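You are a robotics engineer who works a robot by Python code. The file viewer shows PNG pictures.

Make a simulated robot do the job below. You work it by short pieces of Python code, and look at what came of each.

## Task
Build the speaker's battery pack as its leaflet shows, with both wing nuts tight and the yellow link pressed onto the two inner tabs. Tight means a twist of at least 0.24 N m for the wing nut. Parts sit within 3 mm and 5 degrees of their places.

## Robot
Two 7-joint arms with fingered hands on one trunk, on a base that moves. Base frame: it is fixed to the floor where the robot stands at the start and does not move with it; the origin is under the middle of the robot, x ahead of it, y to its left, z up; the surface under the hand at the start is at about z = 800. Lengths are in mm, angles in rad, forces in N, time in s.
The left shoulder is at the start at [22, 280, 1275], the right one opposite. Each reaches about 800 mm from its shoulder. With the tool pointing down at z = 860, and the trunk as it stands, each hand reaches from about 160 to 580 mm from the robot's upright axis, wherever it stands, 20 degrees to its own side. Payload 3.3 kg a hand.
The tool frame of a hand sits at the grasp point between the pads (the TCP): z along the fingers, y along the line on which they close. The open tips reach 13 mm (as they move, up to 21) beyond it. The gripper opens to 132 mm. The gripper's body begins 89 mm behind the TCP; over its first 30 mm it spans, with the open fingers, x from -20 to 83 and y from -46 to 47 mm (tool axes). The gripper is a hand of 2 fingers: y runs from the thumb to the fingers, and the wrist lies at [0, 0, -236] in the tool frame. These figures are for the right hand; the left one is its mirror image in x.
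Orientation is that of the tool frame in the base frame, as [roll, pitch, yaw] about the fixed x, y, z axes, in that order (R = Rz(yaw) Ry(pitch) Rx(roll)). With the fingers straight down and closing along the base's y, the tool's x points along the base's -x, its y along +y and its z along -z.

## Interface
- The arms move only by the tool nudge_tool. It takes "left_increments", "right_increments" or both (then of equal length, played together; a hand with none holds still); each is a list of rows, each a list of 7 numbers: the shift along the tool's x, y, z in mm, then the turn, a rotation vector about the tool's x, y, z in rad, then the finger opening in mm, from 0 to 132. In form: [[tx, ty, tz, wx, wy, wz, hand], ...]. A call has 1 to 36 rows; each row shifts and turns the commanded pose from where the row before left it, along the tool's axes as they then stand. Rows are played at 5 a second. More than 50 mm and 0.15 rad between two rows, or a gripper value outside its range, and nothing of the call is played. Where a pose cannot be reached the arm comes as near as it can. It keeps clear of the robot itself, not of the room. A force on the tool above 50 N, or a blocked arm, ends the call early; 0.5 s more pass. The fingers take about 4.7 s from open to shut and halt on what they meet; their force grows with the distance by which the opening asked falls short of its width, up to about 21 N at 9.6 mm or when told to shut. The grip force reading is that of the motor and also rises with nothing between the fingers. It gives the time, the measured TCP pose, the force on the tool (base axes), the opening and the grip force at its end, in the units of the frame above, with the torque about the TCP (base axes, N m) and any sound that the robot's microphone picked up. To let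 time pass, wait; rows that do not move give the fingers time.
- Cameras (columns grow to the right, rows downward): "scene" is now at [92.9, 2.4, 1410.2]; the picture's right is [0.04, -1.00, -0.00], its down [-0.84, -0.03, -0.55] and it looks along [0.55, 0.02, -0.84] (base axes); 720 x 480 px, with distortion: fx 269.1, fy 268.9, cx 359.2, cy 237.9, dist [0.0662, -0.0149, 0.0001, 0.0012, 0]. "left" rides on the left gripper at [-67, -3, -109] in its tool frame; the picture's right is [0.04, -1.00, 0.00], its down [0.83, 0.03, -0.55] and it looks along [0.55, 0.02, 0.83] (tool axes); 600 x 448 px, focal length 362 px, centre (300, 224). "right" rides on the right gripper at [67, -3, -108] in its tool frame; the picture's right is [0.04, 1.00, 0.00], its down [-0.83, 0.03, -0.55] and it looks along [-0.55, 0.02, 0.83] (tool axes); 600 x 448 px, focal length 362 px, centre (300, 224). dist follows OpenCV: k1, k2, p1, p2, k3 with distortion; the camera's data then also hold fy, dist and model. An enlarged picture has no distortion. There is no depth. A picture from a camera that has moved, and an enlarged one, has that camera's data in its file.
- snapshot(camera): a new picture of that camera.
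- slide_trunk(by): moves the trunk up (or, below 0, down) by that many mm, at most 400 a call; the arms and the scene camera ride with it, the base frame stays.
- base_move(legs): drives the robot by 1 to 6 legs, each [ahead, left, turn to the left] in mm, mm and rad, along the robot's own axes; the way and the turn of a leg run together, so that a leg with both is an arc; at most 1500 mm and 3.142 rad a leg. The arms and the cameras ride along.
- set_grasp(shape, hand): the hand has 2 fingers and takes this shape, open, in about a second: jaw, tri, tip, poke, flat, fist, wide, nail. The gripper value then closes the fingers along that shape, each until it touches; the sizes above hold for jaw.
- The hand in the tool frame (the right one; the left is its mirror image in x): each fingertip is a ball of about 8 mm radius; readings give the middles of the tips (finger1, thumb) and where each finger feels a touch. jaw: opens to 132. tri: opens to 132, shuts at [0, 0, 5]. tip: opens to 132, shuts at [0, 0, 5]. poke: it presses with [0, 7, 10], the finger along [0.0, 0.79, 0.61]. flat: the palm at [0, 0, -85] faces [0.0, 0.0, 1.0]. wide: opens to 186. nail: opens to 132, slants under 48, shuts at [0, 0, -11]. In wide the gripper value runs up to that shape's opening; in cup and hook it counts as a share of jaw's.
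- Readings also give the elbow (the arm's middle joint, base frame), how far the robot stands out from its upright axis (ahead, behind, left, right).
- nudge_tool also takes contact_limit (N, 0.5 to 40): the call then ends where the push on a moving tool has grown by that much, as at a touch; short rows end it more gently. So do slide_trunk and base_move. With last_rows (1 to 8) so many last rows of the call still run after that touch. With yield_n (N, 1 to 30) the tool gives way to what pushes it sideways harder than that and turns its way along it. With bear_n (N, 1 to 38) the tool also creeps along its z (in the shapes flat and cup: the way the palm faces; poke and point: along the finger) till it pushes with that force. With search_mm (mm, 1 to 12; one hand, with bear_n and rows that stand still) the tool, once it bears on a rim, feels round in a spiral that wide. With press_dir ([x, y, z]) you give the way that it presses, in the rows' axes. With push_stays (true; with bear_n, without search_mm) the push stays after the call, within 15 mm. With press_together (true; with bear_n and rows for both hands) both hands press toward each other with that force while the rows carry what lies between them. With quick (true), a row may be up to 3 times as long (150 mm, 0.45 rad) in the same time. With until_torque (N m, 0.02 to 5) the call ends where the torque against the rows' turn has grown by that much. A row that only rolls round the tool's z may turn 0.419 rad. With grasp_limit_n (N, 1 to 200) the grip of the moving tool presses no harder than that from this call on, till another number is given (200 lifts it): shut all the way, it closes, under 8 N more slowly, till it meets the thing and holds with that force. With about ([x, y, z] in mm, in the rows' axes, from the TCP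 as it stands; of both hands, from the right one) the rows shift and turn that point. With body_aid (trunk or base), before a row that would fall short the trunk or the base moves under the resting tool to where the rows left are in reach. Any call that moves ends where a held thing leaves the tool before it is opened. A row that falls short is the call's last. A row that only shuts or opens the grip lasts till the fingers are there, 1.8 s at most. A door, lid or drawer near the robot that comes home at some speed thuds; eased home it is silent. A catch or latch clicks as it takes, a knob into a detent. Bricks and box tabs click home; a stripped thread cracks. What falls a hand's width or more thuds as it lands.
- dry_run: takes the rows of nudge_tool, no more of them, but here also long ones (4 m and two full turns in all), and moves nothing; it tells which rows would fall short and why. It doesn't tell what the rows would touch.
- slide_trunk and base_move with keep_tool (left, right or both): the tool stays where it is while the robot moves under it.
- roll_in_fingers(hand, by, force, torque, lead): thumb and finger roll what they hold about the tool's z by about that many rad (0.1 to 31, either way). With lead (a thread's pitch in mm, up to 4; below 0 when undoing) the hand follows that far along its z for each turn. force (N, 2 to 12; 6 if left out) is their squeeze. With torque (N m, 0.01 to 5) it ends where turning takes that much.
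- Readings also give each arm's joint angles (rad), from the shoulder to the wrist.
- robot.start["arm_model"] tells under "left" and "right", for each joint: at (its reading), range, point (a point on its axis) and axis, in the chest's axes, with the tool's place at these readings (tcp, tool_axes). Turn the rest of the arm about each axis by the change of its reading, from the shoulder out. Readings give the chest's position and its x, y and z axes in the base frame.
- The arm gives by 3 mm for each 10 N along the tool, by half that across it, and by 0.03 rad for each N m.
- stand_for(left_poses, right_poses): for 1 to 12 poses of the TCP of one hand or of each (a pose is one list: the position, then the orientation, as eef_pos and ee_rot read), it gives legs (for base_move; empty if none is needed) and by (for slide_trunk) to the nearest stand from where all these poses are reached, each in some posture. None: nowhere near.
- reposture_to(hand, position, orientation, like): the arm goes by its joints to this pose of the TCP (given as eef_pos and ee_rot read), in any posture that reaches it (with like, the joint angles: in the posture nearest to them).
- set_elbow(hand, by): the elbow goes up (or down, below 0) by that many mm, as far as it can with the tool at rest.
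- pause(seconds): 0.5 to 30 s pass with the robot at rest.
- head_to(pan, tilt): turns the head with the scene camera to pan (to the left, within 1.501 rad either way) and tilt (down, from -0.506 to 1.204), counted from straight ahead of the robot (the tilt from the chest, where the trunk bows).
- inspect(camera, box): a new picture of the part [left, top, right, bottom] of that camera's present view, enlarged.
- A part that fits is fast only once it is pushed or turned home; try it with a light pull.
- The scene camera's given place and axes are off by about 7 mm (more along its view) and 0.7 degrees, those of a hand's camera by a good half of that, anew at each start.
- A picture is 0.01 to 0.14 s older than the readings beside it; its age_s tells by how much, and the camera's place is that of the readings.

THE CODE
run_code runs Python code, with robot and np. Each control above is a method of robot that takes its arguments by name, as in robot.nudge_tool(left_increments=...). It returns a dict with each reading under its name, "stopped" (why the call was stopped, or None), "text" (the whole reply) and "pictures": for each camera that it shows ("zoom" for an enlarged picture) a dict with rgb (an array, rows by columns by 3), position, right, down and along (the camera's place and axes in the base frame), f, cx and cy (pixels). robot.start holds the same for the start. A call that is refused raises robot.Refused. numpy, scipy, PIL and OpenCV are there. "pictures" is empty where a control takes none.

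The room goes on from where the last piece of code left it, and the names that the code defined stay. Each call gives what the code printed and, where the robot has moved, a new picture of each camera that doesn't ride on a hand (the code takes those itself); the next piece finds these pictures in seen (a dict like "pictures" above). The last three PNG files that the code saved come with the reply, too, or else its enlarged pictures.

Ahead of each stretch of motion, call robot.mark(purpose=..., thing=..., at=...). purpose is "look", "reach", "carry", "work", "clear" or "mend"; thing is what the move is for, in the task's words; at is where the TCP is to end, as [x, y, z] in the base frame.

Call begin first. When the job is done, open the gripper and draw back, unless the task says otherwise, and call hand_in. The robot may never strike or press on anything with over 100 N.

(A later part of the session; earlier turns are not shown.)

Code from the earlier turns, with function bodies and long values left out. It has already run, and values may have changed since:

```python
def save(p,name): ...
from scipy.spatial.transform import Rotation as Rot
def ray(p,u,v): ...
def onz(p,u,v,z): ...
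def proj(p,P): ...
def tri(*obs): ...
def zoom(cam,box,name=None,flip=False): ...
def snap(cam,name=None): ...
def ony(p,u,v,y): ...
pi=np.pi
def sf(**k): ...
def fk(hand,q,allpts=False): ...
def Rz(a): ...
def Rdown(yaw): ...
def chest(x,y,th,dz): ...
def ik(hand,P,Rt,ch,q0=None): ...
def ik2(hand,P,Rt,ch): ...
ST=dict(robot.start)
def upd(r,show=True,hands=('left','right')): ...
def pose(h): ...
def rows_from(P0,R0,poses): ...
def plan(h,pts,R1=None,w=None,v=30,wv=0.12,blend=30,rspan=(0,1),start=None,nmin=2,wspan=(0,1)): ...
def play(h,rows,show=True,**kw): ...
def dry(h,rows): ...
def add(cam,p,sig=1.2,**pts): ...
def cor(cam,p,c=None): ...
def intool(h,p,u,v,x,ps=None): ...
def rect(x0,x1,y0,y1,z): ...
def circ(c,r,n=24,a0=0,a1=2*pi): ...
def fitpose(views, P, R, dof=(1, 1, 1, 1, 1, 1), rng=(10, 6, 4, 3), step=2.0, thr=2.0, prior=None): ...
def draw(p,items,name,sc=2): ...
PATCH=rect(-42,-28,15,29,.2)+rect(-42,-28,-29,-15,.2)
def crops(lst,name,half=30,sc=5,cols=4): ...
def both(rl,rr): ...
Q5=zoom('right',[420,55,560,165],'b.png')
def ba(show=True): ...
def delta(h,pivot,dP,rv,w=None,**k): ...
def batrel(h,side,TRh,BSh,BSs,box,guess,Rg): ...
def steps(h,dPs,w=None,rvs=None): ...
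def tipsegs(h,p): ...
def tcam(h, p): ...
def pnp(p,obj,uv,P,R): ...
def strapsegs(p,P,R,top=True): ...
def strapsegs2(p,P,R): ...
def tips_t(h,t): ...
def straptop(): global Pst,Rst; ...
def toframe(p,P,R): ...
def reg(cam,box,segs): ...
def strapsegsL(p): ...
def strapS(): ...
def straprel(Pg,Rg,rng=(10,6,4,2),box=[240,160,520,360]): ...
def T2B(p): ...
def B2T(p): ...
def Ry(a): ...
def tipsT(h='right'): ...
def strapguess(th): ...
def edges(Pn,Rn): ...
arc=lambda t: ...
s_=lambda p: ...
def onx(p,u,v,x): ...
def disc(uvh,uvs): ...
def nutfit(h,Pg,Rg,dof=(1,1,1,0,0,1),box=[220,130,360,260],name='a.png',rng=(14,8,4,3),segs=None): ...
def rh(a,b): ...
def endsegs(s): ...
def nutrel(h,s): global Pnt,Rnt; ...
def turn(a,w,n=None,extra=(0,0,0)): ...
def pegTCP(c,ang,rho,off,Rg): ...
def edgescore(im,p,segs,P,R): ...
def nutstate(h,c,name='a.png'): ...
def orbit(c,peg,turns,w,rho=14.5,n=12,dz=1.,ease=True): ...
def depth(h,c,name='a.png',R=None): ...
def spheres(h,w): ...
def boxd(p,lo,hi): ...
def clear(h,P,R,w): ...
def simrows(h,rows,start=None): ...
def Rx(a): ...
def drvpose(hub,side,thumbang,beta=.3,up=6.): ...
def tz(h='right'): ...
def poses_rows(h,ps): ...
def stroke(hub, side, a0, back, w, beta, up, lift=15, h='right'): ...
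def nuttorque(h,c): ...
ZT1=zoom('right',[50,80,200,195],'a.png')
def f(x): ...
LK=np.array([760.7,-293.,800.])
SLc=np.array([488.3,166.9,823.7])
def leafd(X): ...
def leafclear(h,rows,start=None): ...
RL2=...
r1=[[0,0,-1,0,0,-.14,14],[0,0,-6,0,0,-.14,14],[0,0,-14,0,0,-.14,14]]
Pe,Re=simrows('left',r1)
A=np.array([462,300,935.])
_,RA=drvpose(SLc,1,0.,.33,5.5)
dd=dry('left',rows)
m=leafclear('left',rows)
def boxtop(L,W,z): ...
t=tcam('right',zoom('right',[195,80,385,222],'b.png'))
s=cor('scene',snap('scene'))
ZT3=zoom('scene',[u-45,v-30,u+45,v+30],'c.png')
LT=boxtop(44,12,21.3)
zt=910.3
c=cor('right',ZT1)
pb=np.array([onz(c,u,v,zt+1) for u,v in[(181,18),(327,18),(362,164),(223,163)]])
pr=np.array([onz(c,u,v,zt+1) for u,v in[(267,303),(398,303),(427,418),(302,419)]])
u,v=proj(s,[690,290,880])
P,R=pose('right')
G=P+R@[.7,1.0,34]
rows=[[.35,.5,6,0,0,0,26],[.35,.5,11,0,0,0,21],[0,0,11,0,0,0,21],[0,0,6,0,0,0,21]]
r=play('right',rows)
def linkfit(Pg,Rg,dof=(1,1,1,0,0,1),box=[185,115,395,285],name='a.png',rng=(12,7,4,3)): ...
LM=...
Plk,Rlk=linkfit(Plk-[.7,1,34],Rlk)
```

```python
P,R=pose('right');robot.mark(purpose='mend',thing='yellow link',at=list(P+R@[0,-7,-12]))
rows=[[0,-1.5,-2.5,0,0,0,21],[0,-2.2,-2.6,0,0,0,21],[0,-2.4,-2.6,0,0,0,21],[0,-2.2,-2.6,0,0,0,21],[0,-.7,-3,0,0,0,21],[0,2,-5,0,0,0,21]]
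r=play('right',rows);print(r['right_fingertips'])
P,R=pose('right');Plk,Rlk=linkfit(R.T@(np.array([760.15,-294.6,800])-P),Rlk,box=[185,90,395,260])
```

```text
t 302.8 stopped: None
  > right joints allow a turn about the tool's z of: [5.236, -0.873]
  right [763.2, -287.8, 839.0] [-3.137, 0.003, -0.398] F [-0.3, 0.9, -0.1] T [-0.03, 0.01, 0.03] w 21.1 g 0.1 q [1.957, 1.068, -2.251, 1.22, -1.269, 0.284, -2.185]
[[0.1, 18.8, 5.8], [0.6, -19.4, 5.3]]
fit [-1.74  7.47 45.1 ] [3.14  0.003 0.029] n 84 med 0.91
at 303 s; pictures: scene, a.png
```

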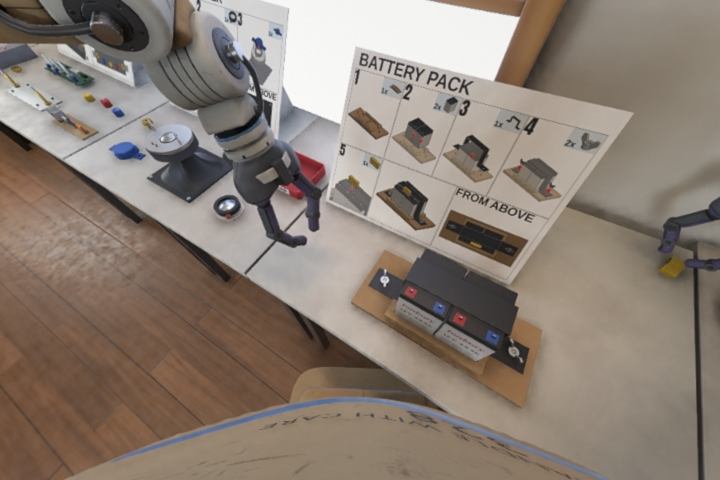

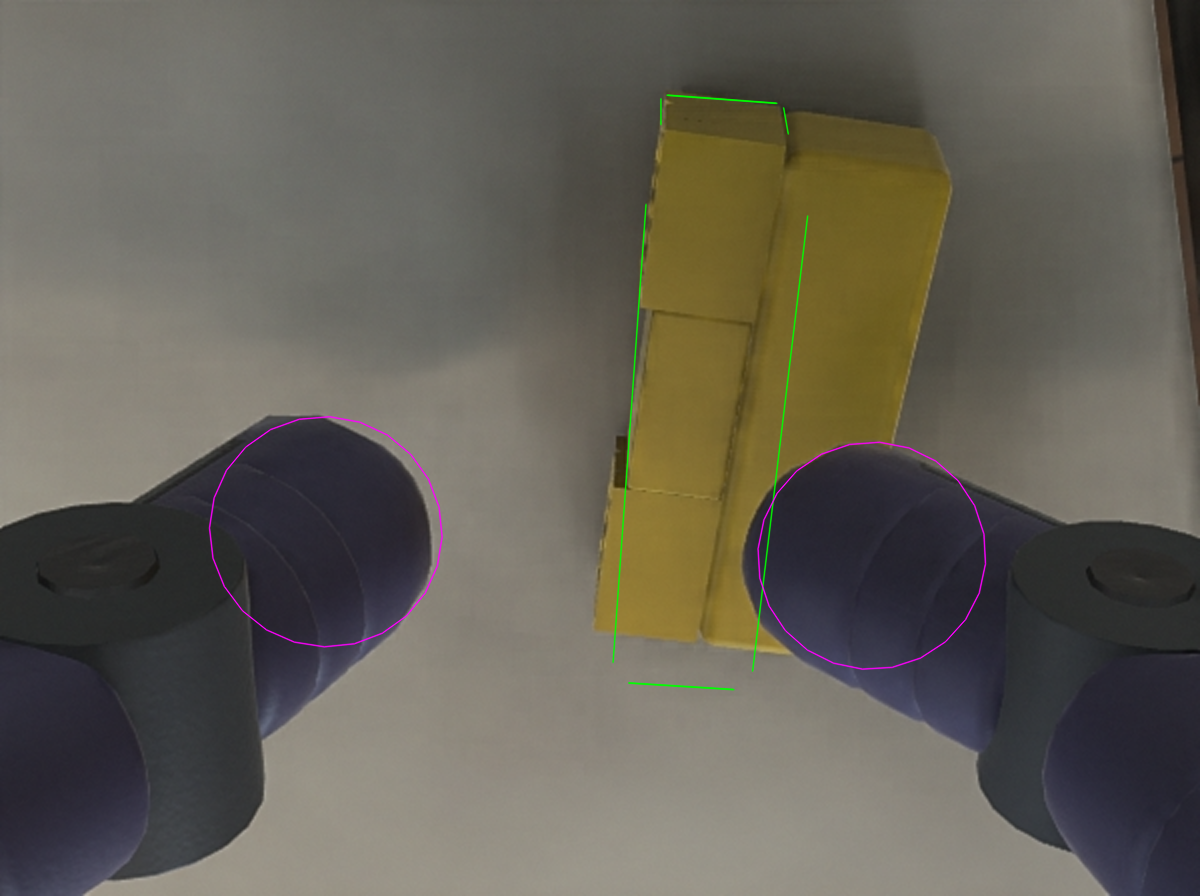

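```python
P,R=pose('right');t=tcam('right',zoom('right',[185,90,395,260]))
# side face model in link frame (x long, y width, z up); it lies with +y face up
tb=toframe(t,P,R) if False else None
def tray_(p,u,v,z):
    o,d=ray(p,u,v);o=P+R@o;d=R@d;return o+d*(z-o[2])/d[2]
pts=[(663,130),(786,146),(950,175),(594,629),(700,640)]
X=np.array([tray_(t,u/2,v/2,z) for (u,v),z in zip(pts,[811,811,811.6,811,811])]);print(X,np.linalg.norm(X[0]-X[3]),np.linalg.norm(X[0]-X[1]),np.linalg.norm(X[0]-X[2]))
RL3=snap('right','a.png')
c=cor('right',RL2);print([onz(c,u,v,812).round() for u,v in [(453,220),(480,130),(530,65),(590,22),(480,275),(560,300)]])
print([onz(c,u,v,800).round() for u,v in [(360,5),(385,180),(412,330),(0,70),(200,0)]])
s=cor('scene',seen['scene']);z=zoom('scene',[630,225,720,300],'b.png')
save(Q5,'c.png')
print(ST['chest position'],ST['chest axes'],ST['right_elbow'])
```

```text
[[ 782.969 -299.342  811.   ]
 [ 778.727 -307.446  811.   ]
 [ 772.673 -318.192  811.6  ]
 [ 744.609 -278.946  811.   ]
 [ 740.423 -287.139  811.   ]] 43.44521310361053 9.147302213722183 21.48678906160566
[array([ 698., -357.,  812.]), array([ 742., -374.,  812.]), array([ 763., -395.,  812.]), array([ 771., -417.,  812.]), array([ 654., -367.,  812.]), array([ 616., -411.,  812.])]
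[array([ 805., -338.,  800.]), array([ 726., -330.,  800.]), array([ 604., -322.,  800.]), array([ 836., -184.,  800.]), array([ 829., -279.,  800.])]
[195.2, 72.8, 1155.6] [[0.9123, 0.4073, -0.0412], [-0.4076, 0.9131, 0.0016], [0.0383, 0.0153, 0.9991]] [563.2, -335.9, 1195.8]
at 303 s; pictures: a.png, b.png, c.png
```

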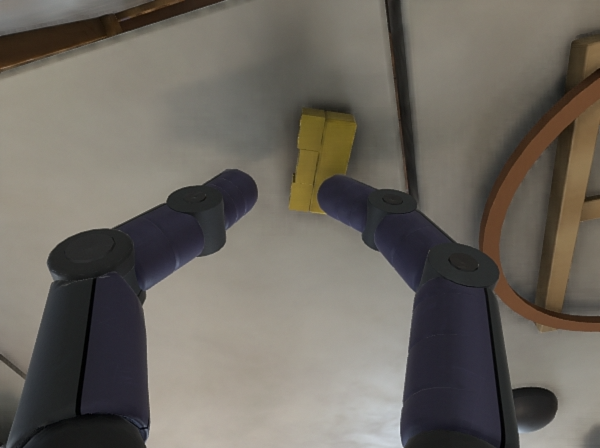

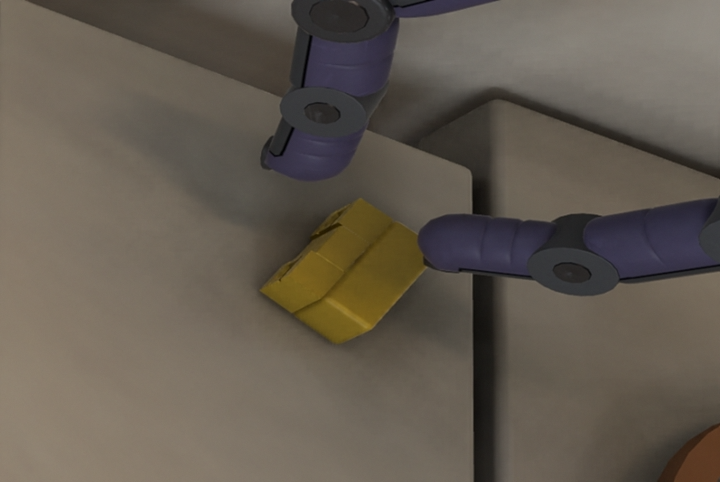

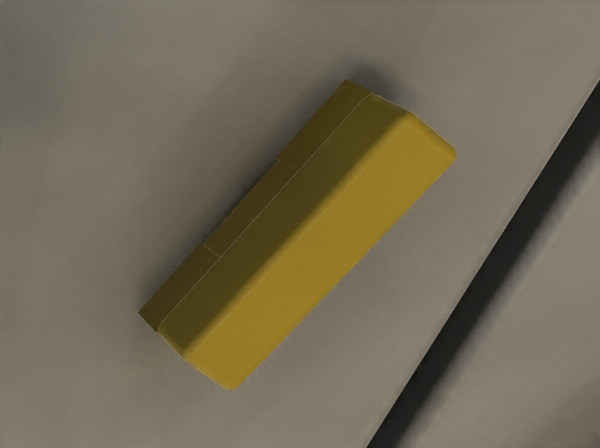

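```python
ya=-.489;u_=np.array([np.cos(ya-pi/2),np.sin(ya-pi/2),0]);Cb=np.array([763.8,-289.1,800.])
th_=.58;R1=Rdown(ya-pi/2)@Ry(-th_);Gb=Cb+u_*15.3+[0,0,10.5];G1=Gb-R1@[0,-.6,5]
ch=(np.array(ST['chest position']),np.array(ST['chest axes']).T);qn=np.array(ST['right_joint angles'])
q1,e=ik('right',G1,R1,ch,qn);print(q1.round(2),round(e,1))
for X in ([720,-240],[690,-220],[660,-200]):
    for y2 in (-1.,-.5,-.1):
        R2=Rdown(y2)@Ry(pi/2-th_);q,e=ik('right',np.r_[X,818],R2,ch,q1);q3,e3=ik('right',np.r_[X,821],Rdown(y2-pi/2),ch,q1);print(X,y2,q.round(2),round(e,1),q3.round(2),round(e3,1),np.linalg.norm(Rot.from_matrix(R1.T@R2).as_rotvec()).round(2))
def lowest(h,rows,start=None):
    P,R=start or pose(h);o=[]
    for x in rows:
        P=P+R@x[:3];R=R@Rot.from_rotvec(x[3:6]).as_matrix()
        S=[((P+R@np.array(c))[2]-rad,n) for c,rad,n in spheres(h,x[6])];o.append((round(min(S)[0]),round(min(z for z,n in S if n in('cam','block','body')))))
    print('lowest',o)
P,R=pose('right');H1=G1+[0,0,20]
rows=plan('right',[(P+H1)/2+[0,0,10],H1],R1,w=64,v=10,wv=.13,wspan=(.1,.7));dry('right',rows);lowest('right',rows)
```

```text
[ 1.84  1.53 -2.2   1.32 -0.76  0.52 -0.72] 0.0
[720, -240] -1.0 [ 1.7   0.45 -2.52  1.63 -1.42 -0.4  -0.43] 56.1 [ 1.93  1.12 -2.19  1.55 -1.24  0.14  0.26] 0.0 1.83
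[720, -240] -0.5 [ 1.71  0.78 -2.52  2.05 -1.42 -1.06 -0.67] 40.3 [ 1.96  1.11 -2.25  1.56 -1.22  0.16 -0.23] 0.0 2.09
[720, -240] -0.1 [ 1.62  0.94 -2.52  2.24 -1.42 -1.51 -0.9 ] 10.9 [ 1.99  1.1  -2.3   1.56 -1.19  0.17 -0.62] 0.0 2.33
[690, -220] -1.0 [ 1.74  0.39 -2.52  1.73 -1.42 -0.31 -0.32] 71.2 [ 1.95  1.15 -2.18  1.74 -1.25  0.08  0.41] 0.0 1.83
[690, -220] -0.5 [ 1.72  0.75 -2.52  2.11 -1.42 -1.03 -0.63] 64.1 [ 1.98  1.14 -2.23  1.75 -1.24  0.09 -0.08] 0.0 2.09
[690, -220] -0.1 [ 1.59  1.06 -2.46  2.34 -1.11 -1.57 -1.3 ] 0.0 [ 2.    1.14 -2.26  1.75 -1.22  0.1  -0.48] 0.0 2.33
[660, -200] -1.0 [ 1.84  0.22 -2.52  1.95 -1.42 -0.12 -0.05] 77.6 [ 1.97  1.16 -2.18  1.92 -1.26  0.04  0.57] 0.0 1.83
[660, -200] -0.5 [ 1.74  0.68 -2.52  2.15 -1.42 -0.95 -0.56] 86.9 [ 1.99  1.16 -2.21  1.92 -1.24  0.04  0.07] 0.0 2.09
[660, -200] -0.1 [ 1.46  1.13 -2.36  2.42 -0.77 -1.69 -1.69] 0.0 [ 2.    1.15 -2.24  1.92 -1.23  0.05 -0.33] 0.0 2.33
16 rows; dry: every row is in reach
right fingertips at the last pose, as now bent (base frame): [[739.0, -293.0, 831.0], [773.0, -312.0, 831.0]]
lowest [(826, 923), (826, 923), (827, 922), (827, 920), (828, 917), (828, 914), (828, 910), (827, 905), (826, 900), (825, 894), (824, 888), (823, 882), (823, 876), (823, 871), (822, 868), (822, 866)]
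at 303 s; pictures: scene
```

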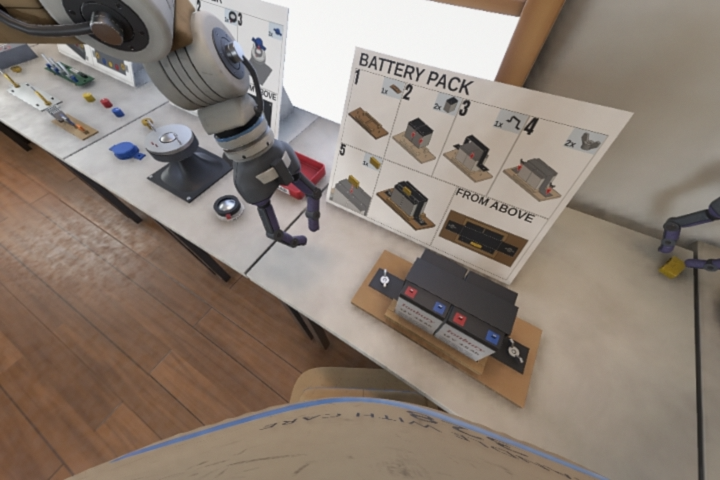

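```python
for th_ in (.62,):
  R1=Rdown(ya-pi/2)@Ry(-th_)
  for X in ([750,-250],[700,-220],[660,-170],[600,-170]):
    for y2 in (-3.6,-3.1,-2.6,.1,.4,.7,1.):
        R2=Rdown(y2)@Ry(pi/2-th_);q=q1.copy();em=0
        for f_ in np.linspace(.1,1,8):
            Rm=Rdown((ya-pi/2)*(1-f_)+y2*f_)@Ry(-th_+f_*pi/2);q,e=ik('right',G1*(1-f_)+np.r_[X,818]*f_,Rm,ch,q);em=max(em,e)
        print(X,y2,q.round(2),round(e,1),round(em,1),np.linalg.norm(Rot.from_matrix(R1.T@R2).as_rotvec()).round(2))
```

```text
[750, -250] -3.6 [ 1.63  0.77 -2.52  0.74 -1.35  1.25  0.73] 136.4 136.4 2.08
[750, -250] -3.1 [ 1.67  0.64 -2.52  0.88 -1.42  0.92  0.41] 156.7 156.7 1.82
[750, -250] -2.6 [ 1.66  0.53 -2.52  0.97 -1.42  0.61  0.12] 148.8 148.8 1.64
[750, -250] 0.1 [-1.03  1.98 -0.26  2.1   0.8  -0.83 -2.95] 0.0 0.0 2.46
[750, -250] 0.4 [-1.08  2.13 -0.52  1.93  1.06 -0.47 -2.95] 0.0 0.0 2.66
[750, -250] 0.7 [-1.1   2.1  -0.55  1.69  1.1  -0.09 -2.95] 0.4 0.4 2.87
[750, -250] 1.0 [ 1.26  1.33 -2.52  1.03  0.9   0.71 -2.95] 41.5 71.8 3.08
[700, -220] -3.6 [ 1.63  0.74 -2.52  0.81 -1.4   1.28  0.72] 96.6 96.6 2.08
[700, -220] -3.1 [ 1.68  0.62 -2.52  0.98 -1.42  0.97  0.5 ] 121.0 121.0 1.82
[700, -220] -2.6 [ 1.7   0.5  -2.52  1.13 -1.42  0.68  0.28] 121.1 121.1 1.64
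[700, -220] 0.1 [ 1.58  0.95 -2.52  2.35 -1.42 -1.62 -1.  ] 28.7 28.7 2.46
[700, -220] 0.4 [-1.1   2.28 -0.61  2.11  1.18 -0.55 -2.95] 30.7 30.7 2.66
[700, -220] 0.7 [-1.1   2.25 -0.69  1.87  1.23 -0.17 -2.95] 31.4 31.4 2.87
[700, -220] 1.0 [-1.1   2.16 -0.64  1.6   1.22  0.2  -2.95] 29.1 29.1 3.08
[660, -170] -3.6 [ 1.62  0.68 -2.52  0.88 -1.33  1.34  0.84] 57.7 57.7 2.08
[660, -170] -3.1 [ 1.68  0.54 -2.52  1.04 -1.42  1.07  0.59] 88.2 88.2 1.82
[660, -170] -2.6 [ 1.72  0.39 -2.52  1.22 -1.42  0.79  0.42] 96.1 96.1 1.64
[660, -170] 0.1 [ 1.59  0.95 -2.51  2.44 -1.12 -1.64 -1.3 ] 0.0 9.3 2.46
[660, -170] 0.4 [ 1.98  1.69 -2.52  2.46 -0.32 -0.86 -2.95] 60.9 60.9 2.66
[660, -170] 0.7 [-1.1   2.42 -0.67  2.08  1.21 -0.3  -2.95] 59.9 59.9 2.87
[660, -170] 1.0 [-1.1   2.34 -0.69  1.81  1.24  0.08 -2.95] 58.7 58.7 3.08
[600, -170] -3.6 [ 1.6   0.71 -2.52  0.95 -1.42  1.33  0.75] 18.5 18.5 2.08
[600, -170] -3.1 [ 1.67  0.56 -2.52  1.15 -1.42  1.08  0.63] 48.4 48.4 1.82
[600, -170] -2.6 [ 1.72  0.39 -2.52  1.34 -1.42  0.83  0.5 ] 58.4 58.4 1.64
[600, -170] 0.1 [ 1.34  0.92 -2.52  2.46 -0.89 -1.92 -1.46] 21.9 40.4 2.46
[600, -170] 0.4 [ 1.34  0.91 -2.52  2.46 -1.42 -1.96 -1.13] 24.2 28.9 2.66
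[600, -170] 0.7 [ 2.79  2.27 -2.52  2.46 -1.42 -0.45 -2.95] 99.7 99.7 2.87
[600, -170] 1.0 [ 2.59  1.91 -2.52  2.46 -1.13 -0.26 -2.95] 128.5 128.5 3.08
at 303 s; pictures: none, as the robot has not moved
```

```python
for th_ in (.62,):
  R1=Rdown(ya-pi/2)@Ry(-th_)
  for X in ([600,-200],[570,-170],[550,-200],[520,-190]):
    for y2 in (-4.2,-3.9,-3.6,-3.3):
        R2=Rdown(y2)@Ry(pi/2-th_);q=q1.copy();em=0
        for f_ in np.linspace(.1,1,8):
            Rm=Rdown((ya-pi/2)*(1-f_)+y2*f_)@Ry(-th_+f_*pi/2);q,e=ik('right',G1*(1-f_)+np.r_[X,818]*f_,Rm,ch,q);em=max(em,e)
        q3,e3=ik('right',np.r_[X,821],Rdown(y2+pi/2),ch,q1)
        print(X,y2,q.round(2),round(e,1),round(em,1),np.linalg.norm(Rot.from_matrix(R1.T@R2).as_rotvec()).round(2),q3.round(2),round(e3,1))
```

```text
[600, -200] -4.2 [ 1.41  1.27 -1.95  1.2  -1.21  1.08  1.33] 0.0 0.0 2.45 [ 2.01  1.26 -2.2   2.21 -1.3  -0.05  0.81] 0.0
[600, -200] -3.9 [ 1.58  0.89 -2.52  0.93 -1.3   1.42  0.92] 1.6 1.6 2.26 [ 2.01  1.26 -2.21  2.21 -1.3  -0.05  0.51] 0.0
[600, -200] -3.6 [ 1.62  0.78 -2.52  0.99 -1.42  1.28  0.72] 27.3 27.3 2.08 [ 2.02  1.26 -2.22  2.21 -1.3  -0.05  0.21] 0.0
[600, -200] -3.3 [ 1.66  0.69 -2.52  1.11 -1.42  1.12  0.65] 45.5 45.5 1.92 [ 2.02  1.26 -2.22  2.21 -1.29 -0.05 -0.09] 0.0
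[570, -170] -4.2 [ 1.4   1.4  -1.92  1.53 -0.97  0.94  1.63] 0.0 0.0 2.45 [ 2.    1.16 -2.23  2.35 -1.25 -0.09  1.03] 0.0
[570, -170] -3.9 [ 1.5   1.1  -2.07  1.23 -1.33  1.05  1.15] 0.0 0.0 2.26 [ 2.    1.16 -2.23  2.35 -1.25 -0.09  0.73] 0.0
[570, -170] -3.6 [ 1.61  0.75 -2.51  1.04 -1.37  1.3   0.8 ] 0.0 0.0 2.08 [ 2.01  1.16 -2.23  2.35 -1.25 -0.09  0.43] 0.0
[570, -170] -3.3 [ 1.64  0.64 -2.52  1.12 -1.42  1.17  0.69] 18.7 18.7 1.92 [ 2.01  1.16 -2.24  2.35 -1.25 -0.09  0.13] 0.0
[550, -200] -4.2 [ 1.51  1.47 -2.07  1.54 -1.01  0.96  1.53] 0.0 0.0 2.45 [ 2.02  1.32 -2.22  2.44 -1.33 -0.12  0.98] 0.0
[550, -200] -3.9 [ 1.55  1.19 -2.15  1.3  -1.32  1.05  1.1 ] 0.0 0.0 2.26 [ 2.02  1.32 -2.22  2.44 -1.33 -0.12  0.68] 0.0
[550, -200] -3.6 [ 1.62  0.88 -2.46  1.14 -1.41  1.19  0.77] 0.0 0.0 2.08 [ 2.02  1.32 -2.22  2.44 -1.33 -0.12  0.38] 0.0
[550, -200] -3.3 [ 1.66  0.73 -2.52  1.21 -1.42  1.1   0.67] 13.4 13.4 1.92 [ 2.02  1.32 -2.22  2.44 -1.33 -0.12  0.08] 0.0
[520, -190] -4.2 [ 1.58  1.56 -2.15  1.71 -0.94  0.87  1.62] 0.0 0.0 2.45 [ 2.19  1.21 -2.52  2.46 -1.17 -0.13  1.03] 18.1
[520, -190] -3.9 [ 1.55  1.31 -2.11  1.53 -1.21  0.94  1.29] 0.0 0.0 2.26 [ 2.19  1.21 -2.52  2.46 -1.17 -0.13  0.73] 18.1
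[520, -190] -3.6 [ 1.6   1.05 -2.23  1.39 -1.38  0.98  0.98] 0.0 0.0 2.08 [ 2.19  1.21 -2.52  2.46 -1.17 -0.13  0.43] 18.1
[520, -190] -3.3 [ 1.65  0.8  -2.42  1.33 -1.42  1.03  0.77] 0.0 0.0 1.92 [ 2.19  1.21 -2.52  2.46 -1.17 -0.13  0.13] 18.1
at 303 s; pictures: none, as the robot has not moved
```

```python
th_=.6;R1=Rdown(ya-pi/2)@Ry(-th_);G1=Gb-R1@[0,-.6,5];P,R=pose('right');H1=G1+[0,0,22]
rows=plan('right',[(P+H1)/2+[0,0,10],H1],R1,w=64,v=10,wv=.12,wspan=(.1,.7));dd=dry('right',rows)
if 'every row' in dd['text']:
    robot.mark(purpose='mend',thing='yellow link',at=list(G1))
    r=play('right',rows);print(r['right_fingertips'])
# lying link model: x long, y toward the top, z up from the table
LS=[((-21,0,10.9),(-8,0,10.9)),((8,0,10.9),(21,0,10.9))]+[((sx*22,.5,10.9),(sx*22,8.5,10.9)) for sx in(1,-1)]+[((sx*21.9,11,11.3),(sx*21.9,20,11.3)) for sx in(1,-1)]
def lyfit(Pg,Rg,dof=(1,1,1,0,0,1),rng=(14,8,4,3)):
    t0=tcam('right',snap('right'));u,v=proj(t0,Pg+Rg@[0,11,10]);t=tcam('right',zoom('right',[u-120,v-80,u+120,v+100]))
    Pl,Rl=fitpose([(t,LS)],Pg,Rg,dof=dof,rng=rng,step=.7,thr=1.5);draw(t,[(LS+[((-21,21.4,11),(21,21.4,11))],Pl,Rl),tips_t('right',t)],'a.png',2);return Pl,Rl
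P,R=pose('right');Ply,Rly=lyfit(R.T@(Cb-P),R.T@Rz(ya));print(P+R@Ply,Rot.from_matrix(R@Rly).as_euler('xyz'),'grip pt in tool',Ply+Rly@[0,-15.3,10.5])
```

```text
17 rows; dry: every row is in reach
right fingertips at the last pose, as now bent (base frame): [[739.0, -293.0, 833.0], [773.0, -311.0, 833.0]]
t 306.5 stopped: None
  > right joints allow a turn about the tool's z of: [3.665, -2.094]
  right [754.6, -305.0, 838.4] [3.139, 0.601, -2.063] F [-0.7, 0.4, 0.0] T [0.02, 0.0, -0.02] w 63.7 g 0.1 q [1.611, 1.576, -1.838, 1.344, -0.888, 0.506, -0.764]
[[0.0, 39.8, 5.0], [0.6, -41.4, 5.2]]
fit [ 5.95 -1.41 40.65] [ 2.541  0.001 -1.569] n 36 med 0.24
[ 764.295 -289.68   801.509] [-0.     0.003 -0.493] grip pt in tool [12.628 -1.382 23.336]
at 307 s; pictures: scene, a.png
```

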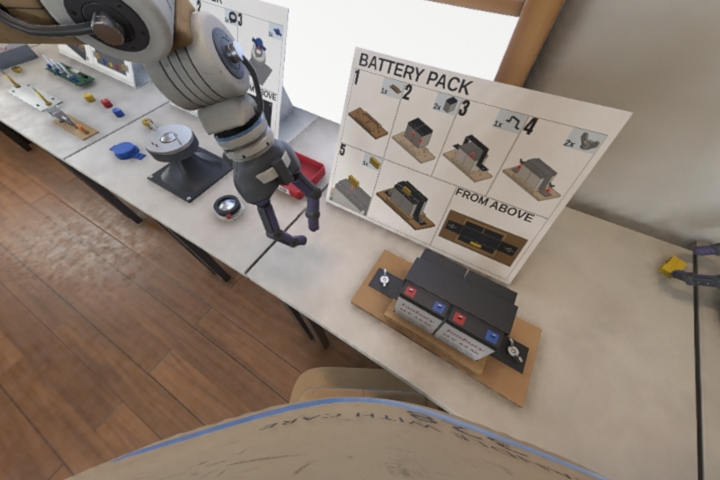

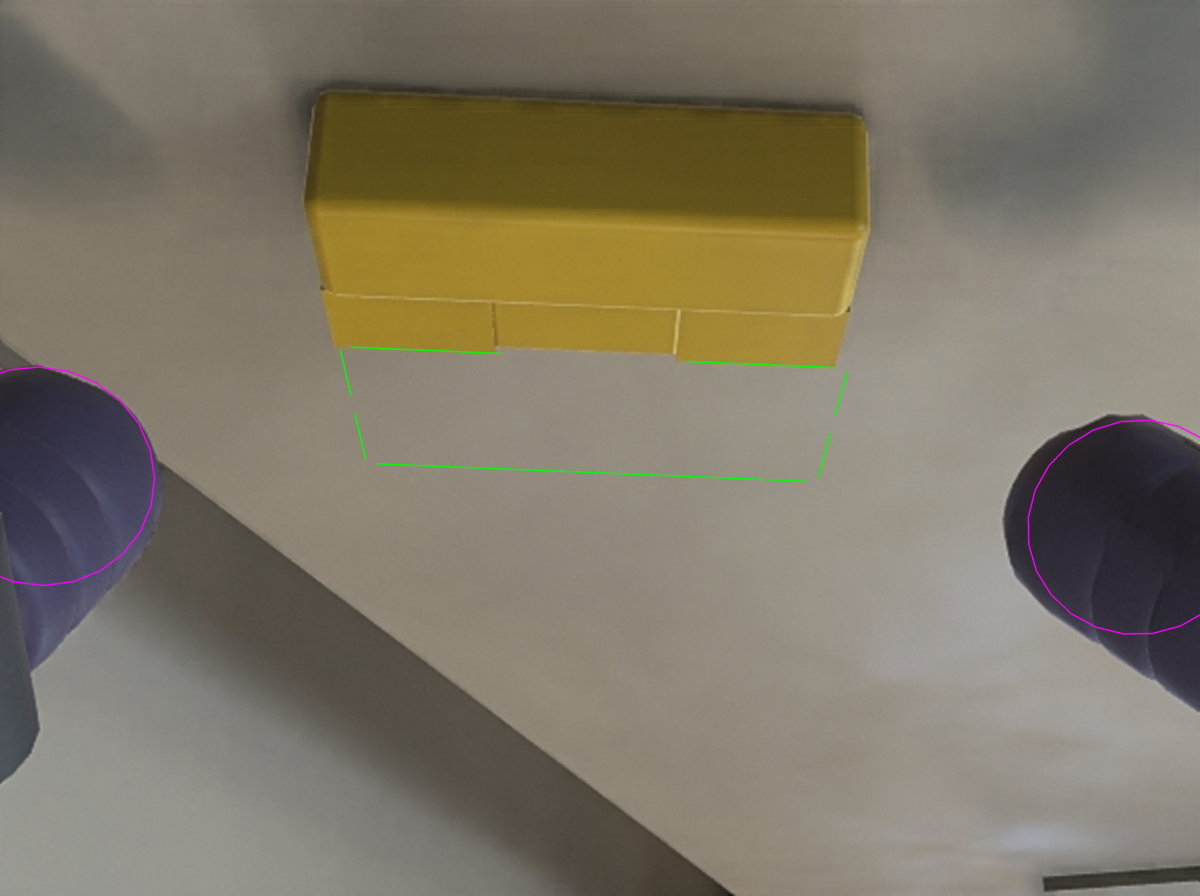

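```python
LS=[((-21,0,10.9),(-8,0,10.9)),((8,0,10.9),(21,0,10.9)),((-20,-21.3,.7),(20,-21.3,.7))]+[((sx*22,-.5,10.9),(sx*22,-8.5,10.9)) for sx in(1,-1)]+[((sx*22,-11,10.8),(sx*22,-20,10.8)) for sx in(1,-1)]+[((sx*22,-20.3,2),(sx*22,-20.3,10)) for sx in(1,-1)]
Ply,Rly=lyfit(R.T@(Cb-P),R.T@Rz(ya));g=Ply+Rly@[0,-15.3,10.5];print(P+R@Ply,g)
dP=R@(g-[0,-1.2,5]);print(dP)
if abs(dP[0])<5 and abs(dP[1])<5 and -27<dP[2]<-18:
    n=7;ds=[[dP[0]/3*(i<3),dP[1]/3*(i<3),(dP[2]+3)/n] for i in range(n)]+[[0,0,-1.2]]*4
    r=play('right',steps('right',ds,w=[64,64,64,64,64,60,56,54,54,54,54]),contact_limit=3);print(r['right_fingertips'])
    P2,R2=pose('right');Ply,Rly=lyfit(R2.T@(P+R@Ply-P2),Rly);print('tips in link',[(Rly.T@(np.array(t_)-Ply)).round(1) for t_ in r['right_fingertips']])
```

```text
fit [ 5.85 -2.15 42.9 ] [ 2.541  0.001 -1.572] n 125 med 0.52
[ 765.579 -288.836  799.703] [12.535 -2.142 25.588]
[  1.399   0.73  -24.071]
t 309.2 stopped: stopped in row 11 (right hand): the force on the tool changed by as much as was asked; the commanded pose now lies on the row's line, as far along as the tool got
  > right_touch: [[5.3, 35.9, 14.2], -]
  > right joints allow a turn about the tool's z of: [3.665, -2.269]
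  > stopped in row 11 (right hand): the force on the tool changed by as much as was asked; the commanded pose now lies on the row's line, as far along as the tool got
  right [756.5, -303.5, 813.8] [3.139, 0.6, -2.063] F [0.8, 0.1, 1.1] T [-0.01, 0.01, -0.03] w 54.5 g 0.0 q [1.538, 1.546, -1.881, 1.318, -0.764, 0.531, -0.735]
[[0.1, 35.8, 5.7], [0.7, -35.5, 4.0]]
fit [-5.92 -1.29 23.42] [ 2.541  0.001 -1.563] n 114 med 0.41
tips in link [array([-37. , -15.2,  11.1]), array([ 34.3, -16.2,  12.4])]
at 309 s; pictures: scene, a.png
```

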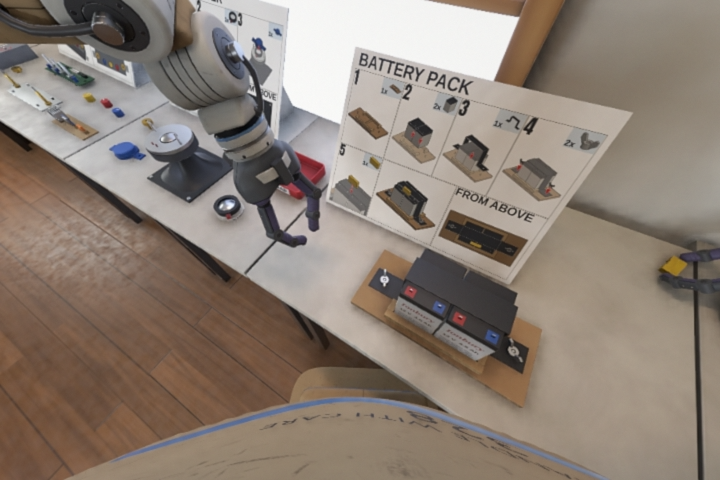

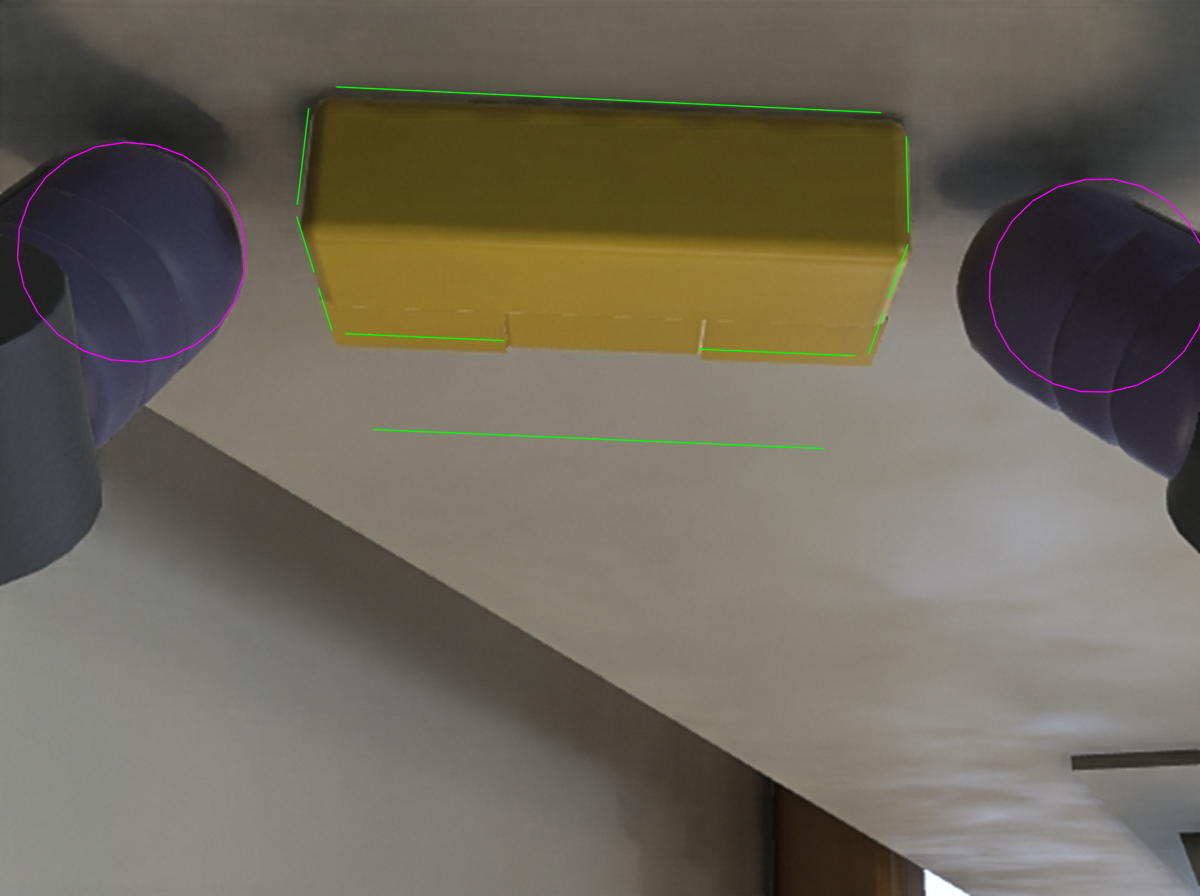

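```python
P,R=pose('right');dn=[float(x) for x in R.T@[0,0,-1]]
r=play('right',[[0,0,0,0,0,0,32]]*3,bear_n=3,press_dir=dn,grasp_limit_n=10);print(r['right_fingertips'])
zA=zoom('right',[170,110,410,290],'a.png')
if r['right_gripper_width']>37 and r['right_finger_force']>5:
    r=play('right',steps('right',[[0,0,3],[0,0,5],[0,0,5]]));print(r['right_fingertips'])
    zB=zoom('right',[170,110,410,290],'b.png')
```

```text
t 310.9 stopped: None
  > left_mean force: [-0.04, 0.24, 0.52]
  > right_mean force: [-0.35, -0.11, 4.1]
  > right_touch: [[-0.6, 22.1, 4.6], [1.5, -24.1, 6.7]]
  > right joints allow a turn about the tool's z of: [3.665, -2.269]
  right [756.5, -303.0, 813.4] [-3.141, 0.602, -2.057] F [-0.5, 0.1, 3.7] T [0.02, -0.07, 0.0] w 41.5 g 9.7 q [1.534, 1.546, -1.881, 1.321, -0.756, 0.529, -0.731]
[[0.3, 26.8, 4.0], [0.0, -28.1, 4.0]]
t 312.0 stopped: None
  > right_touch: [[0.1, 22.0, 4.2], [-1.1, -21.9, 4.3]]
  > right joints allow a turn about the tool's z of: [3.665, -2.269]
  right [757.9, -304.2, 826.2] [-3.142, 0.601, -2.061] F [0.0, 0.1, -1.1] T [0.02, 0.01, -0.02] w 41.4 g 10.1 q [1.564, 1.557, -1.848, 1.328, -0.827, 0.518, -0.749]
[[0.3, 26.8, 4.0], [0.0, -28.1, 4.0]]
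at 312 s; pictures: scene, a.png, b.png
```

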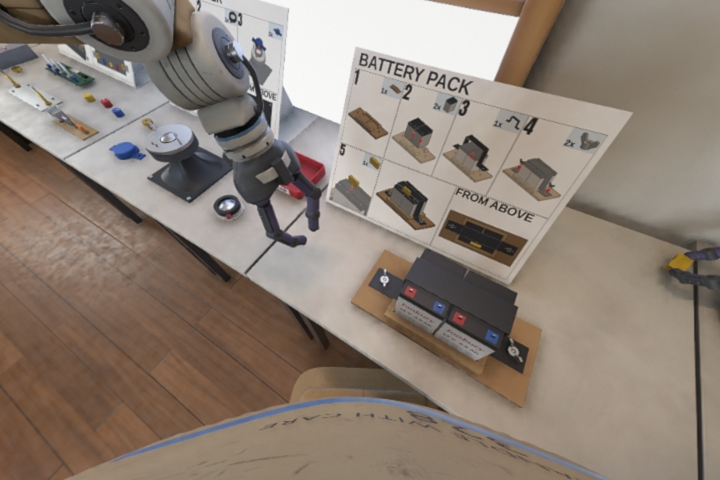

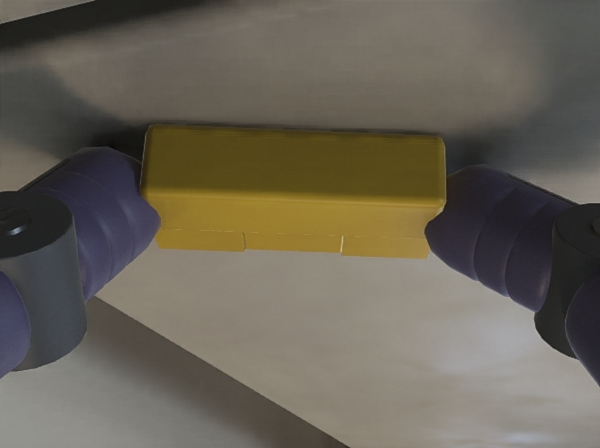

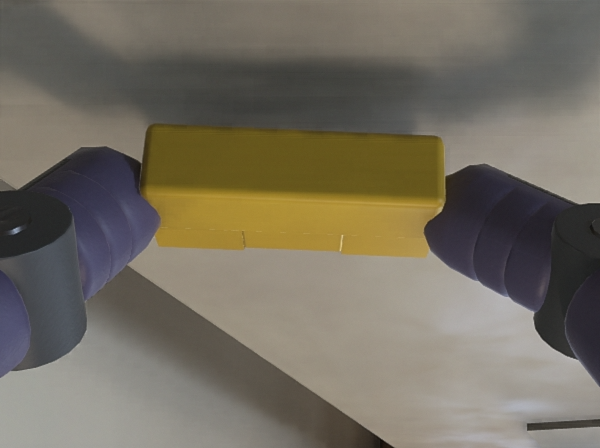

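```python
P,R=pose('right');y2=-4.1;R2=Rdown(y2)@Ry(pi/2-th_)
bot=np.array([0,-1.,4.5])+Ry(th_)@[-15.5,0,4.3]   # link bottom centre in tool
D=np.array([592,-188,799.5]);H2=D+[0,0,13]-R2@bot;print(bot,H2)
n=23;k=np.arange(n);vel=np.minimum(1,np.minimum(k+.7,n-k-.3)/2.7);uu=np.cumsum(vel)/vel.sum()
ps=[(P+(H2-P)*x+[0,0,22*np.sin(pi*x)],Rdown((ya-pi/2)*(1-x)+y2*x)@Ry(-th_+pi/2*x**1.15),32) for x in uu]
rows=rows_from(P,R,ps);print(max(np.linalg.norm(x[3:6]) for x in rows))
dd=dry('right',rows);lowest('right',rows);m=leafclear('right',rows);simrows('right',rows)
if 'every row' in dd['text'] and m>30:
    robot.mark(purpose='mend',thing='yellow link',at=list(H2-[0,0,13]))
    r=play('right',rows);zB=zoom('right',[170,110,410,290],'a.png')
    s=cor('scene',snap('scene'));u,v=proj(s,H2);z=zoom('scene',[u-45,v-30,u+45,v+30],'b.png')
```

```text
[-10.365  -1.     16.801] [ 597.425 -193.983  830.541]
0.130532378635377
23 rows; dry: every row is in reach
right fingertips at the last pose, as now bent (base frame): [[616.0, -176.0, 828.0], [571.0, -207.0, 828.0]]
lowest [(815, 858), (817, 863), (820, 873), (824, 884), (827, 894), (829, 903), (832, 912), (834, 921), (835, 928), (836, 933), (837, 934), (837, 933), (837, 931), (837, 928), (835, 924), (834, 919), (832, 912), (830, 903), (827, 892), (825, 880), (822, 868), (820, 860), (820, 856)]
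leaflet [246, 237, 223, 210, 198, 186, 175, 165, 156, 148, 138, 131, 129, 131, 129, 129, 129, 130, 131, 129, 125, 123, 122]
clearance (np.float64(157.3), 'tip') [305.3, 297.1, 284.7, 273.1, 262.6, 253.2, 244.9, 237.8, 231.7, 226.7, 222.5, 219.1, 215.5, 210.0, 204.8, 198.4, 191.1, 183.9, 176.8, 169.9, 163.1, 159.0, 157.3]
t 317.0 stopped: None
  > right_touch: [[0.2, 22.0, 4.1], [0.2, -21.9, 3.5]]
  > right joints allow a turn about the tool's z of: [1.92, -4.538]
  right [595.4, -194.3, 830.3] [-3.139, -0.969, 2.182] F [-0.7, -0.4, -0.5] T [0.02, 0.0, -0.03] w 41.0 g 10.5 q [1.566, 1.199, -2.15, 1.185, -1.267, 1.154, 1.227]
at 317 s; pictures: scene, a.png, b.png
```

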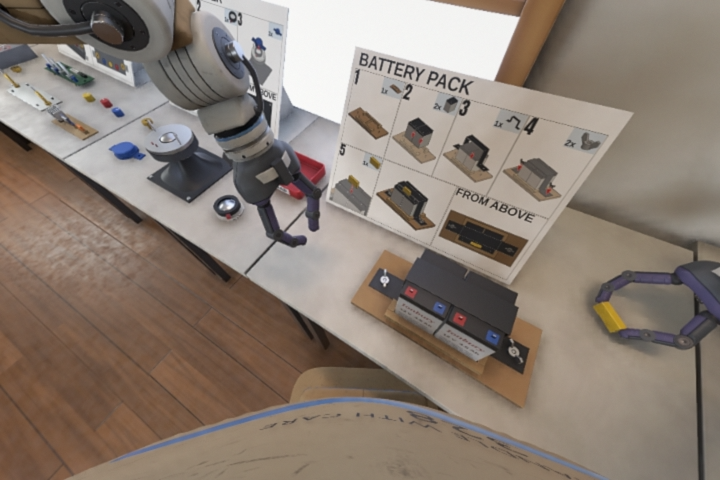

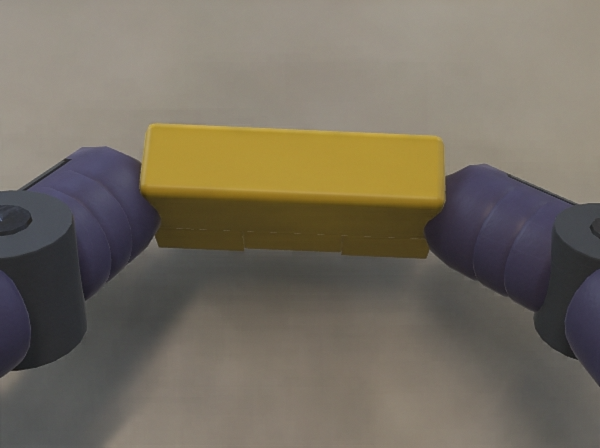

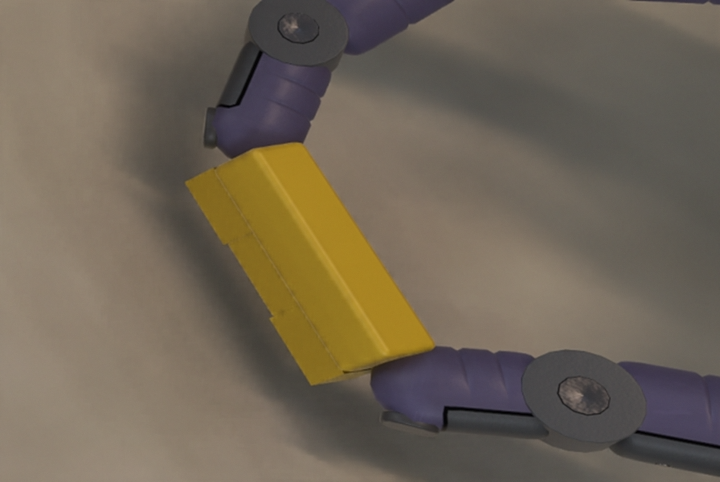

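```python
r=play('right',steps('right',[[0,0,-3],[0,0,-3.5],[0,0,-2.5]]+[[0,0,-1.]]*9),contact_limit=2.5)
zB=zoom('right',[170,110,410,290],'a.png')
s=cor('scene',snap('scene'));u,v=proj(s,D+[0,0,15]);z=zoom('scene',[u-45,v-30,u+45,v+30],'b.png')
```

```text
t 319.4 stopped: stopped in row 10 (right hand): the force on the tool changed by as much as was asked; the commanded pose now lies on the row's line, as far along as the tool got
  > right_touch: [[-0.3, 21.7, 4.4], [1.0, -22.1, 3.3]]
  > right joints allow a turn about the tool's z of: [1.92, -4.538]
  > stopped in row 10 (right hand): the force on the tool changed by as much as was asked; the commanded pose now lies on the row's line, as far along as the tool got
  right [596.0, -194.4, 817.3] [-3.14, -0.97, 2.184] F [-0.3, -0.4, 0.0] T [-0.02, 0.02, 0.0] w 41.0 g 10.0 q [1.508, 1.178, -2.136, 1.155, -1.223, 1.162, 1.232]
at 319 s; pictures: scene, a.png, b.png
```

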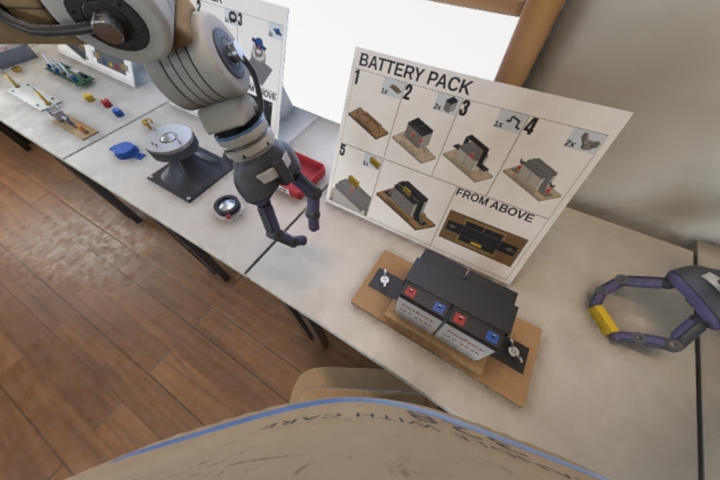

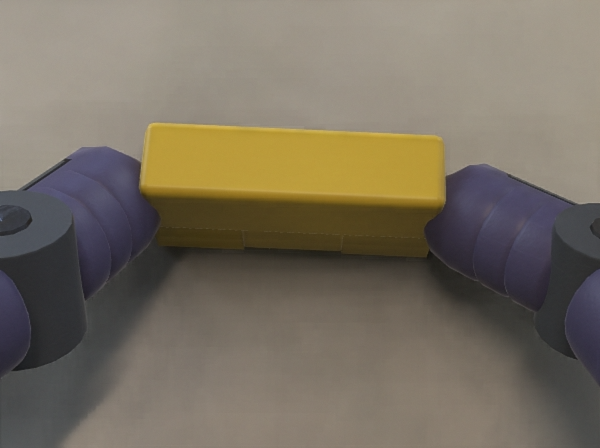

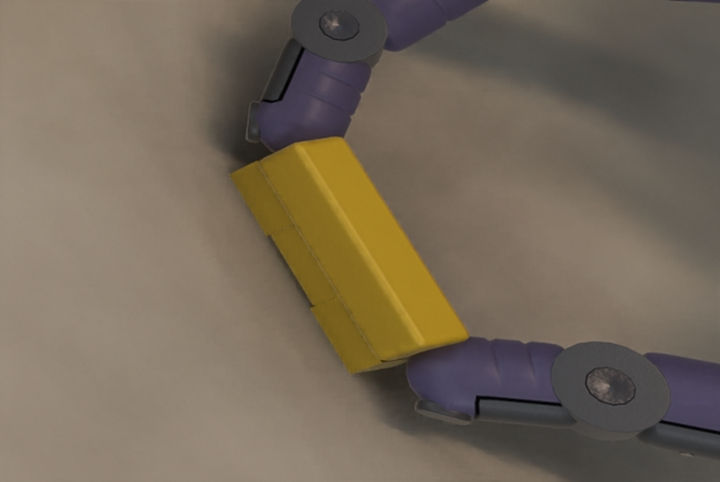

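```python
r=play('right',steps('right',[[0,0,-.4],[0,0,0],[0,0,0]],w=[43,52,64]))
s=cor('scene',snap('scene'));z=zoom('scene',[u-45,v-30,u+45,v+30],'b.png')
P,R=pose('right');D2=P+R@bot;D2[2]=799.6;print(D2)
H3=D2+[0,0,52];R3=Rdown(y2+pi/2)
r1=steps('right',[[0,0,3],[0,0,6],[0,0,7],[0,0,7]]);Pe,Re=simrows('right',r1)
rows=r1+plan('right',[Pe+[0,0,14],H3],R3,w=40,v=8,wv=.13,blend=8,start=(Pe,Re),wspan=(.4,.9));dd=dry('right',rows);lowest('right',rows);m=leafclear('right',rows);simrows('right',rows)
```

```text
t 321.0 stopped: None
  > left_mean force: [-0.02, 0.29, -0.07]
  > right_mean force: [-0.06, -0.03, 0.14]
  > right joints allow a turn about the tool's z of: [1.92, -4.538]
  right [595.6, -194.1, 816.3] [3.141, -0.97, 2.184] F [0.2, 0.4, -0.4] T [-0.01, -0.01, -0.01] w 63.3 g 0.1 q [1.506, 1.175, -2.138, 1.15, -1.222, 1.166, 1.23]
[ 590.186 -188.127  799.6  ]
clearance (np.float64(156.0), 'tip') [156.0, 156.0, 156.1, 156.5]
20 rows; dry: every row is in reach
right fingertips at the last pose, as now bent (base frame): [[567.0, -155.0, 846.0], [613.0, -221.0, 846.0]]
lowest [(808, 845), (814, 851), (821, 858), (828, 865), (828, 867), (828, 872), (827, 880), (827, 889), (827, 897), (827, 903), (828, 909), (829, 914), (831, 919), (833, 924), (834, 928), (835, 931), (836, 933), (838, 934), (838, 935), (839, 936)]
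leaflet [114, 114, 113, 113, 112, 110, 107, 104, 102, 96, 92, 90, 90, 92, 94, 98, 102, 107, 110, 112]
clearance (np.float64(118.2), 'mid') [156.0, 156.0, 156.1, 156.5, 155.5, 153.1, 149.3, 145.7, 142.1, 138.9, 136.3, 134.6, 133.3, 132.3, 131.2, 126.5, 122.4, 119.8, 118.7, 118.2]
at 321 s; pictures: scene, b.png
```

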